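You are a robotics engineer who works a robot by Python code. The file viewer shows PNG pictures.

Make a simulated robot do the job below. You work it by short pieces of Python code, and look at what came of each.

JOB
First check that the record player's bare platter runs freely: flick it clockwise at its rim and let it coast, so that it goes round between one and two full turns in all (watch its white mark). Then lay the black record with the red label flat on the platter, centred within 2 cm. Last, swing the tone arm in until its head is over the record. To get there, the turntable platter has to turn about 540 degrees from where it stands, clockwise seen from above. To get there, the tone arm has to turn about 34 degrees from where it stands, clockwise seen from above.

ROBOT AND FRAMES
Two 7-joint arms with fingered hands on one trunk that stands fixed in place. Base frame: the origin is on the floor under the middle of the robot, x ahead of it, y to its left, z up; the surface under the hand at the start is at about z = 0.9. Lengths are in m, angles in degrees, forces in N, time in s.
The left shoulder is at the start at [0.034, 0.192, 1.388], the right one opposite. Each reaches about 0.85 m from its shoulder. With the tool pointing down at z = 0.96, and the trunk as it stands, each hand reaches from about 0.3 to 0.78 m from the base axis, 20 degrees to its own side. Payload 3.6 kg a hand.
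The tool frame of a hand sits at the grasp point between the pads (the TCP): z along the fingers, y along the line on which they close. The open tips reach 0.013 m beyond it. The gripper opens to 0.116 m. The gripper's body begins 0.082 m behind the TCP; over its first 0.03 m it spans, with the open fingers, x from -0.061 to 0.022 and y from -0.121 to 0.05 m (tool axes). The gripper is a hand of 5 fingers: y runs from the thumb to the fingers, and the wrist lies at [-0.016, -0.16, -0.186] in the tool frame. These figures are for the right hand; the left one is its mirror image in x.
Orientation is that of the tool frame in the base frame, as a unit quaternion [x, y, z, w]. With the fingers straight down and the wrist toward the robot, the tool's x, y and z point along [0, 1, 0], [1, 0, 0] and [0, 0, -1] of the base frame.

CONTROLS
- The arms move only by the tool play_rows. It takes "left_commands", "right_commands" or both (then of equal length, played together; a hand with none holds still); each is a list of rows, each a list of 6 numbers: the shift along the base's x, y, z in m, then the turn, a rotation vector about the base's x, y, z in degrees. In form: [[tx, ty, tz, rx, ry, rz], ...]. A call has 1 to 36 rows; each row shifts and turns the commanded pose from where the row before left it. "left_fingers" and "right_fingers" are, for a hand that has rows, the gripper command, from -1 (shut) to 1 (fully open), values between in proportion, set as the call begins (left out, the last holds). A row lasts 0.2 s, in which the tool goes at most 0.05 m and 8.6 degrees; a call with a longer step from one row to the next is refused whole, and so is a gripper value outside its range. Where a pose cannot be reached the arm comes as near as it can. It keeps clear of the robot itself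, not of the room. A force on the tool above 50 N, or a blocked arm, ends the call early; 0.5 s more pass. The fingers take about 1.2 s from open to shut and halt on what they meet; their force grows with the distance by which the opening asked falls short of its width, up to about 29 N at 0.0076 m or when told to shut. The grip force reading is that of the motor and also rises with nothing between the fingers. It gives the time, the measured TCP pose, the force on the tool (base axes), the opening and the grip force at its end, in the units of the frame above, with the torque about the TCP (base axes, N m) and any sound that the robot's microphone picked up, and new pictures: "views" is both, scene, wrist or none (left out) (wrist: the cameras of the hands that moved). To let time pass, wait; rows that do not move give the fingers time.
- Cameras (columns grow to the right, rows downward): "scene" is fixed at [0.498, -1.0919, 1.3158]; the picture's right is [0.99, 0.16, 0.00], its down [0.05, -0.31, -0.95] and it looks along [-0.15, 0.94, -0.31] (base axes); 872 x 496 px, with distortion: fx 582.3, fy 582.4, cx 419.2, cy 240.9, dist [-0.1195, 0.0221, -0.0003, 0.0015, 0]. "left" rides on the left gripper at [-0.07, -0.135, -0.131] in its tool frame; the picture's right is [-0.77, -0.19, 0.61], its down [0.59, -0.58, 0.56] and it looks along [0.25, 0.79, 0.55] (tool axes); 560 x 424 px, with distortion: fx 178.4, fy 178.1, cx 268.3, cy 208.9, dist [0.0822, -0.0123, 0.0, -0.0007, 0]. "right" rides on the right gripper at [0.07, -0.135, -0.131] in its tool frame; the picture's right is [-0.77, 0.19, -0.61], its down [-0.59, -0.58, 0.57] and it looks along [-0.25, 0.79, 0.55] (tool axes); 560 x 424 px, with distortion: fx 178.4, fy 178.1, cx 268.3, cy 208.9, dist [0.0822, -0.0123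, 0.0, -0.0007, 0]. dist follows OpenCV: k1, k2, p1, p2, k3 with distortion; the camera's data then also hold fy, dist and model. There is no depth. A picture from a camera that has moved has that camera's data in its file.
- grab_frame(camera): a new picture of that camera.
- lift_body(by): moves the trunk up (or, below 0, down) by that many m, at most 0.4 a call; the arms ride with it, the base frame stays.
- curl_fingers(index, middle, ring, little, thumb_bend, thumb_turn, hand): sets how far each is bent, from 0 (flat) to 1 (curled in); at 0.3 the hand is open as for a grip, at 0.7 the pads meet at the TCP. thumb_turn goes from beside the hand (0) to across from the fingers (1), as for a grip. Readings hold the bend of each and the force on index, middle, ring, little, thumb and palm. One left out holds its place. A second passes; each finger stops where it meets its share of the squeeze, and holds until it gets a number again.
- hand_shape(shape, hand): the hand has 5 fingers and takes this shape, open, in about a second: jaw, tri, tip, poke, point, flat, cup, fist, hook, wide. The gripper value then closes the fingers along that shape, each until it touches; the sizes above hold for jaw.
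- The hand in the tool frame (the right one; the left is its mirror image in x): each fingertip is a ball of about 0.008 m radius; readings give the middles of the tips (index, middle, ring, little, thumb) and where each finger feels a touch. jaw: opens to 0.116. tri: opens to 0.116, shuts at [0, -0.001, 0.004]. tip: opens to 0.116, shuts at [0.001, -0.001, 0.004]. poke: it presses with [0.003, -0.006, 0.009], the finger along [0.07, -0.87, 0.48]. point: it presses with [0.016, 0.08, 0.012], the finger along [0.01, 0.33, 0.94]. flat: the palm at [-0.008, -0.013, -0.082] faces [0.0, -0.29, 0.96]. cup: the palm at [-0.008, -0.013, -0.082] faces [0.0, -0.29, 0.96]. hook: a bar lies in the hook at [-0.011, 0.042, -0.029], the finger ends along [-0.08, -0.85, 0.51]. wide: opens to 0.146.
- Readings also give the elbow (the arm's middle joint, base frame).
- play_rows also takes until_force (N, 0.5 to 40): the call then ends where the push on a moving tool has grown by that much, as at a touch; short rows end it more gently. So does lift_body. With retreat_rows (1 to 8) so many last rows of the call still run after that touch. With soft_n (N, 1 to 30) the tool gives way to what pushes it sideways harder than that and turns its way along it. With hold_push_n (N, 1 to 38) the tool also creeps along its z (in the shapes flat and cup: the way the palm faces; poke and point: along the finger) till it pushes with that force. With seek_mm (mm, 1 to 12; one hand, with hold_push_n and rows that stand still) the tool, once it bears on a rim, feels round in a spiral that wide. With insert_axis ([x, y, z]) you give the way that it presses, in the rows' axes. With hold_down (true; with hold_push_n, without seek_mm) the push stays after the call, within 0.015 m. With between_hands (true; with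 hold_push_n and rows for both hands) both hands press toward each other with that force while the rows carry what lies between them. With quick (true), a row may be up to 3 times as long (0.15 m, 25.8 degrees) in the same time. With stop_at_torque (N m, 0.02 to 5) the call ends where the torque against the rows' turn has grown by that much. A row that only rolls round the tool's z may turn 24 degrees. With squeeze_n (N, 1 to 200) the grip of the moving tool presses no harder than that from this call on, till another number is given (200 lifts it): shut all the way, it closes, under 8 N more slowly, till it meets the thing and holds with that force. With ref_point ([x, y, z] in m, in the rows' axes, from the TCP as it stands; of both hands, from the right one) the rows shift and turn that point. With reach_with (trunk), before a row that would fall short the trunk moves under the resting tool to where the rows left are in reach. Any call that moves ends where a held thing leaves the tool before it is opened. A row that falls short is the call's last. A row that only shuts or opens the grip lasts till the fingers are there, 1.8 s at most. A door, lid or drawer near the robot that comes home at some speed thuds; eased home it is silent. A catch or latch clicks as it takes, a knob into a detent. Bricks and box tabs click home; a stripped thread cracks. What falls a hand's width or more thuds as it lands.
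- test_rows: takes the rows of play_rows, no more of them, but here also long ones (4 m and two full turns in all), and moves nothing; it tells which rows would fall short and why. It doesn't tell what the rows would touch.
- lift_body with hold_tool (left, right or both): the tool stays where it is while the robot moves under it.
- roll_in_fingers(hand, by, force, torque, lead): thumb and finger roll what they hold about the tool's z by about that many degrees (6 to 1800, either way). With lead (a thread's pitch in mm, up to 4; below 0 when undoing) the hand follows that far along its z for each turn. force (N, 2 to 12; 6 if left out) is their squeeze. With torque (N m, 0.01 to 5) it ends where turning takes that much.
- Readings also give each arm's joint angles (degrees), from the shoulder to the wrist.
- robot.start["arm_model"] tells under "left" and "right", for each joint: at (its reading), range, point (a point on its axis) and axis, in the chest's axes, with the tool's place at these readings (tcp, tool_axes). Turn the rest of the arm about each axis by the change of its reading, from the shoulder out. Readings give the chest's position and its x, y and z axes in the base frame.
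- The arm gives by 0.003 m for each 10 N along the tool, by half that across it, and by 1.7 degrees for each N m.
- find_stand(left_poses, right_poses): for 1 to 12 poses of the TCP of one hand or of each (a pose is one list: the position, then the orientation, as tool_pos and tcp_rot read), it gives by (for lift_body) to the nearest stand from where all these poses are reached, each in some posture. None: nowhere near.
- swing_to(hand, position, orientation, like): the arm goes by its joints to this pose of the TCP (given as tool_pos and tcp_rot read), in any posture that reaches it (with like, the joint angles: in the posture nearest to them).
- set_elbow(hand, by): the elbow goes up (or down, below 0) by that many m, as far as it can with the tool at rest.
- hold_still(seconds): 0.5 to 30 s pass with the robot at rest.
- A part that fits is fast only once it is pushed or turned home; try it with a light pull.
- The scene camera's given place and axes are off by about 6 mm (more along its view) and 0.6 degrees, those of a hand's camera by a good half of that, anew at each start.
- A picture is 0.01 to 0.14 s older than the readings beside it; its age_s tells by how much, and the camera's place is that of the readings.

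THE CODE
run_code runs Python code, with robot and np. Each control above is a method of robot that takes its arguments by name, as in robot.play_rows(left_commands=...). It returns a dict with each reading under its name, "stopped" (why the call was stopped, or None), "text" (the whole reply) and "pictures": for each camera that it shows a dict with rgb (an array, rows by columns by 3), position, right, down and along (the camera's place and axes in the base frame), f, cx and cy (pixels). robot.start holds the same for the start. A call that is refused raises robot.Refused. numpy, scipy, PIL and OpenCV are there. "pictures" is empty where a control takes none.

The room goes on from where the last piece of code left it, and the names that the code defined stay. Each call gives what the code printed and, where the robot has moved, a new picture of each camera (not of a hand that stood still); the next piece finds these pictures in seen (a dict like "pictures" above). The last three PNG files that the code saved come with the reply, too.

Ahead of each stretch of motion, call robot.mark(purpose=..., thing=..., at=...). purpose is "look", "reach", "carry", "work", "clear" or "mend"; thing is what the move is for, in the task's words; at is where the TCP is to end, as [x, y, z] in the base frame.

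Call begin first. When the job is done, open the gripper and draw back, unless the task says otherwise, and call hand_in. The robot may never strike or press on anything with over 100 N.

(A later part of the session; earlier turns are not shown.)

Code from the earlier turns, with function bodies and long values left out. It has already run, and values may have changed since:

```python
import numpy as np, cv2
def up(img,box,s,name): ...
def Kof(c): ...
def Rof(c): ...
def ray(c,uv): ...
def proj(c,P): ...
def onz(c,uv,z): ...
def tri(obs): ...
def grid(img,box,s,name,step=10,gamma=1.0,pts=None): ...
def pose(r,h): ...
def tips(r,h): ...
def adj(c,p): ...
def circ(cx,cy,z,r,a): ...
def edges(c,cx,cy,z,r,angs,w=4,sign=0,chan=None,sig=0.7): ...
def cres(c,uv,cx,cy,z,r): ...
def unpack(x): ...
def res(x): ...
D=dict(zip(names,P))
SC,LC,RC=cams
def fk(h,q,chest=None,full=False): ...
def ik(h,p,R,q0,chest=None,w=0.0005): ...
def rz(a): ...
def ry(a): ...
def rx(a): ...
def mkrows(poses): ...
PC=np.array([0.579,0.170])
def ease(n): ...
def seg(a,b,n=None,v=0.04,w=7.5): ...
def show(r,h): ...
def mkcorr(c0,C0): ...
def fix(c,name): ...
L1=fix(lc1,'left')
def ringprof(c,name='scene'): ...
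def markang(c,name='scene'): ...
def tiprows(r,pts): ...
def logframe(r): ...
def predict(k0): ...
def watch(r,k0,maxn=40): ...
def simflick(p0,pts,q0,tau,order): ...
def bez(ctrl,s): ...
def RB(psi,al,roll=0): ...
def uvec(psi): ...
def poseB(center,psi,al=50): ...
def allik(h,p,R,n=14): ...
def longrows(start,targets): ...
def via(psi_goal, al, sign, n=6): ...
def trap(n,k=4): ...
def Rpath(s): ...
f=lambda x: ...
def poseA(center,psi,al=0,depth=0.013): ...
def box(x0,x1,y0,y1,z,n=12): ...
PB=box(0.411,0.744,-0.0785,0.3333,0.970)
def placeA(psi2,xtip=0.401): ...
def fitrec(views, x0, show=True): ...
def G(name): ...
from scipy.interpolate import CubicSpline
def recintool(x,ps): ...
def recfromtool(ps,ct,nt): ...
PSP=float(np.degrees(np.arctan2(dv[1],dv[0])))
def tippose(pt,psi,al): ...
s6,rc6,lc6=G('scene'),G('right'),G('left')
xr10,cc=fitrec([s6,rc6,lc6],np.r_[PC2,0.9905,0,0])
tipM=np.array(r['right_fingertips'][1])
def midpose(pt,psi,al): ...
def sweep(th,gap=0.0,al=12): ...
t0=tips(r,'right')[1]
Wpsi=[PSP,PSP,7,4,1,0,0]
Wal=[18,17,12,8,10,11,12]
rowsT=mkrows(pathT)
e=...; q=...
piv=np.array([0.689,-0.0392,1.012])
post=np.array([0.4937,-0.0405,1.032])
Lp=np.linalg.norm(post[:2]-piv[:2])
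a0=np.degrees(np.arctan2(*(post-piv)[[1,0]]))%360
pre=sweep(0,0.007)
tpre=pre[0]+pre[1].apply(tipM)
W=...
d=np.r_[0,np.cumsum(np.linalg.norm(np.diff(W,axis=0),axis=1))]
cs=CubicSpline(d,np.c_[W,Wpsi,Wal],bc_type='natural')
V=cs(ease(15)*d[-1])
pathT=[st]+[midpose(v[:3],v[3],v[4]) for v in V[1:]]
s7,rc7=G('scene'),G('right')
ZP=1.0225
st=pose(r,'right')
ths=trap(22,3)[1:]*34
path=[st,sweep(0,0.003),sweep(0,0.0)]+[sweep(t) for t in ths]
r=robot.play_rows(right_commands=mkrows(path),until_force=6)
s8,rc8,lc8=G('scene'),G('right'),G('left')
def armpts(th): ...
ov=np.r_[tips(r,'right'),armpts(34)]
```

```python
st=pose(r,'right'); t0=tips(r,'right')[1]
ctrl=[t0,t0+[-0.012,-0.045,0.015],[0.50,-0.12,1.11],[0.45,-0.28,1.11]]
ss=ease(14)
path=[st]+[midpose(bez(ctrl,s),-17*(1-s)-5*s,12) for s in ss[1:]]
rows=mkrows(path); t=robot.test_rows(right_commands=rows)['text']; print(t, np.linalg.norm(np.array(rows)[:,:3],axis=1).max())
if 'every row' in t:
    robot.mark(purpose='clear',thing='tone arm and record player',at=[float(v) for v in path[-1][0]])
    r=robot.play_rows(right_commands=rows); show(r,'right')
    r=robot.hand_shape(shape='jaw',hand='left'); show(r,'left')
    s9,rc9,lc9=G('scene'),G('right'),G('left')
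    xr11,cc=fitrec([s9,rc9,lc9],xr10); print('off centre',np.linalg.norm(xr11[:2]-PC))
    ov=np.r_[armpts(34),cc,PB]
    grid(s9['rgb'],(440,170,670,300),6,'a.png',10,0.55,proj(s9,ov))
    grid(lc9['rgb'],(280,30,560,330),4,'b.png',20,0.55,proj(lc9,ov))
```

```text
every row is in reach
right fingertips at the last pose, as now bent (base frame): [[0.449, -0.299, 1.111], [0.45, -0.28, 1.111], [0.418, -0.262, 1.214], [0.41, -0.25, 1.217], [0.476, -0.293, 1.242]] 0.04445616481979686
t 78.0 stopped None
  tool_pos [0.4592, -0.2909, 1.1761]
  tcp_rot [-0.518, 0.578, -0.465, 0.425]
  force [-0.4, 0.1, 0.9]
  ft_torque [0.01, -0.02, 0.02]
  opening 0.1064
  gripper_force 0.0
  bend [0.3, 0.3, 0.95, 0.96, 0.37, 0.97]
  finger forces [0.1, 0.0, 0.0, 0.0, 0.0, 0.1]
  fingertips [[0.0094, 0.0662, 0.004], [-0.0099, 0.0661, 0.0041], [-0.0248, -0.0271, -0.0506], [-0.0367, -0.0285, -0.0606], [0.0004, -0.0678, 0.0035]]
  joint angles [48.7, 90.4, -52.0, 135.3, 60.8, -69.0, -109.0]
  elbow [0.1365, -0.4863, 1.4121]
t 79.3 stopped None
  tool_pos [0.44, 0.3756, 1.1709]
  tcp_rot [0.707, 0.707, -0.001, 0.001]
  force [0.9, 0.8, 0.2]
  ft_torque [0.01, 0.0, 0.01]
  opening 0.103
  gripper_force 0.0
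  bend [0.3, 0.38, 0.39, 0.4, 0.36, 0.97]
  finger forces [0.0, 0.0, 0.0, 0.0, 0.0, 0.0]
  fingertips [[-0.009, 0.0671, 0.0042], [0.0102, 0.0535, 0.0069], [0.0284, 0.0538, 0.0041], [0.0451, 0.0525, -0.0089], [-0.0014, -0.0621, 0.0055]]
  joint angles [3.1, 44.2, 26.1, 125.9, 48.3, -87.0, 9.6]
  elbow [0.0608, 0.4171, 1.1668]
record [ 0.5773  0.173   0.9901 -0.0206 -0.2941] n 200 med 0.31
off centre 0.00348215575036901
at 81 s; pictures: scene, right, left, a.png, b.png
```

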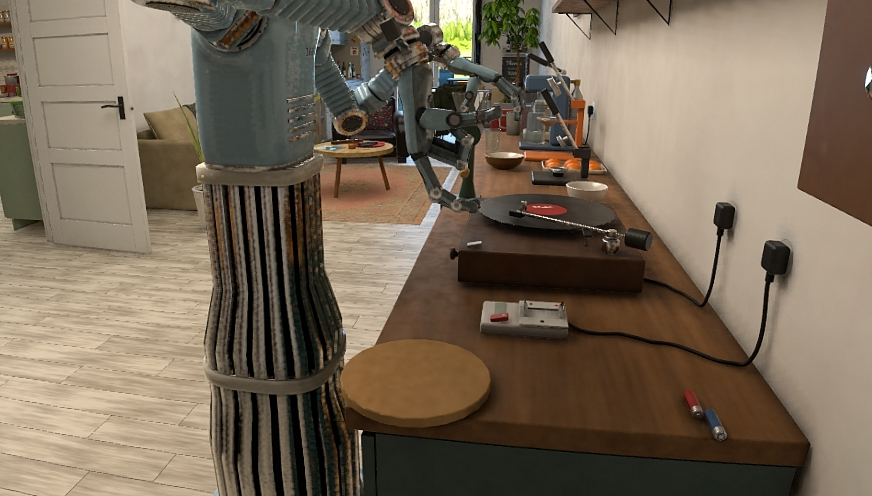

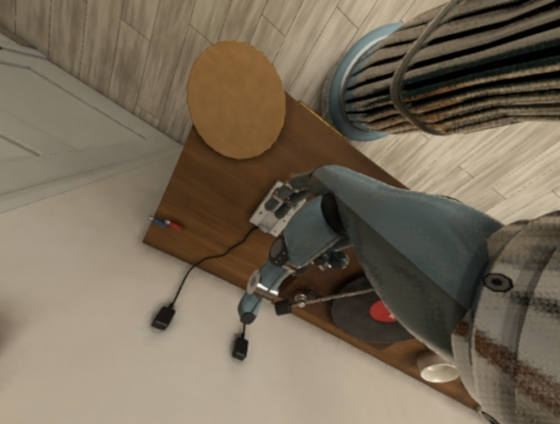

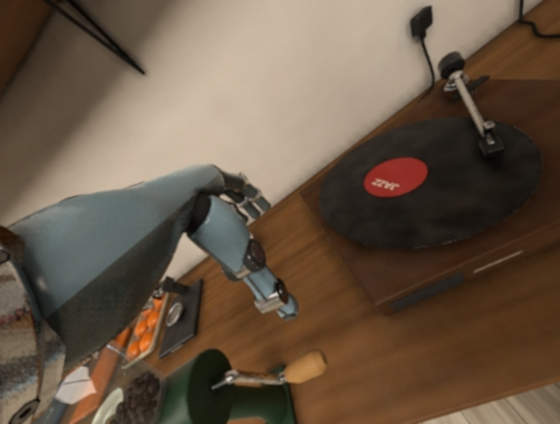

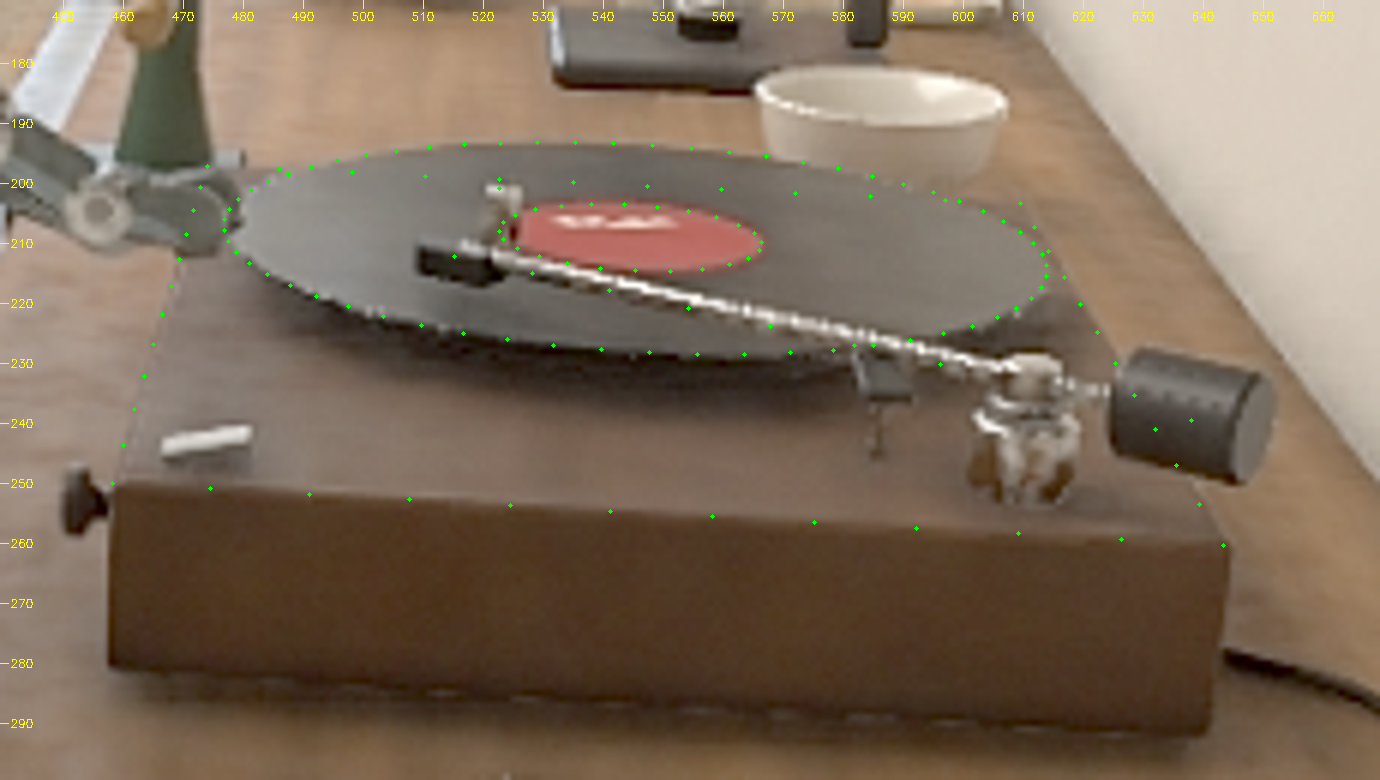

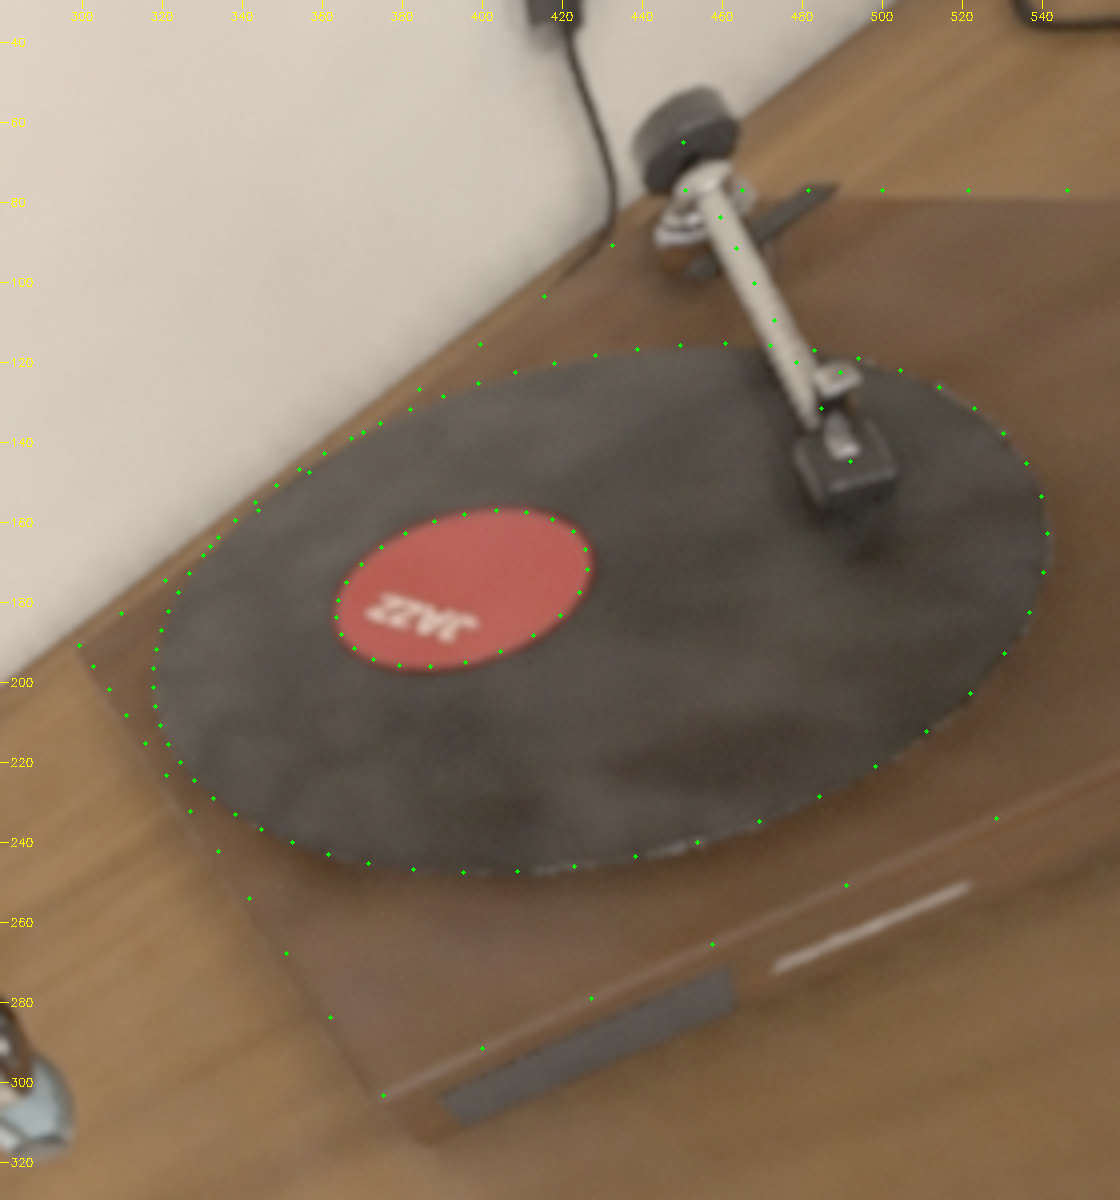

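Request:
hand_in()

```text
Handed in.
```

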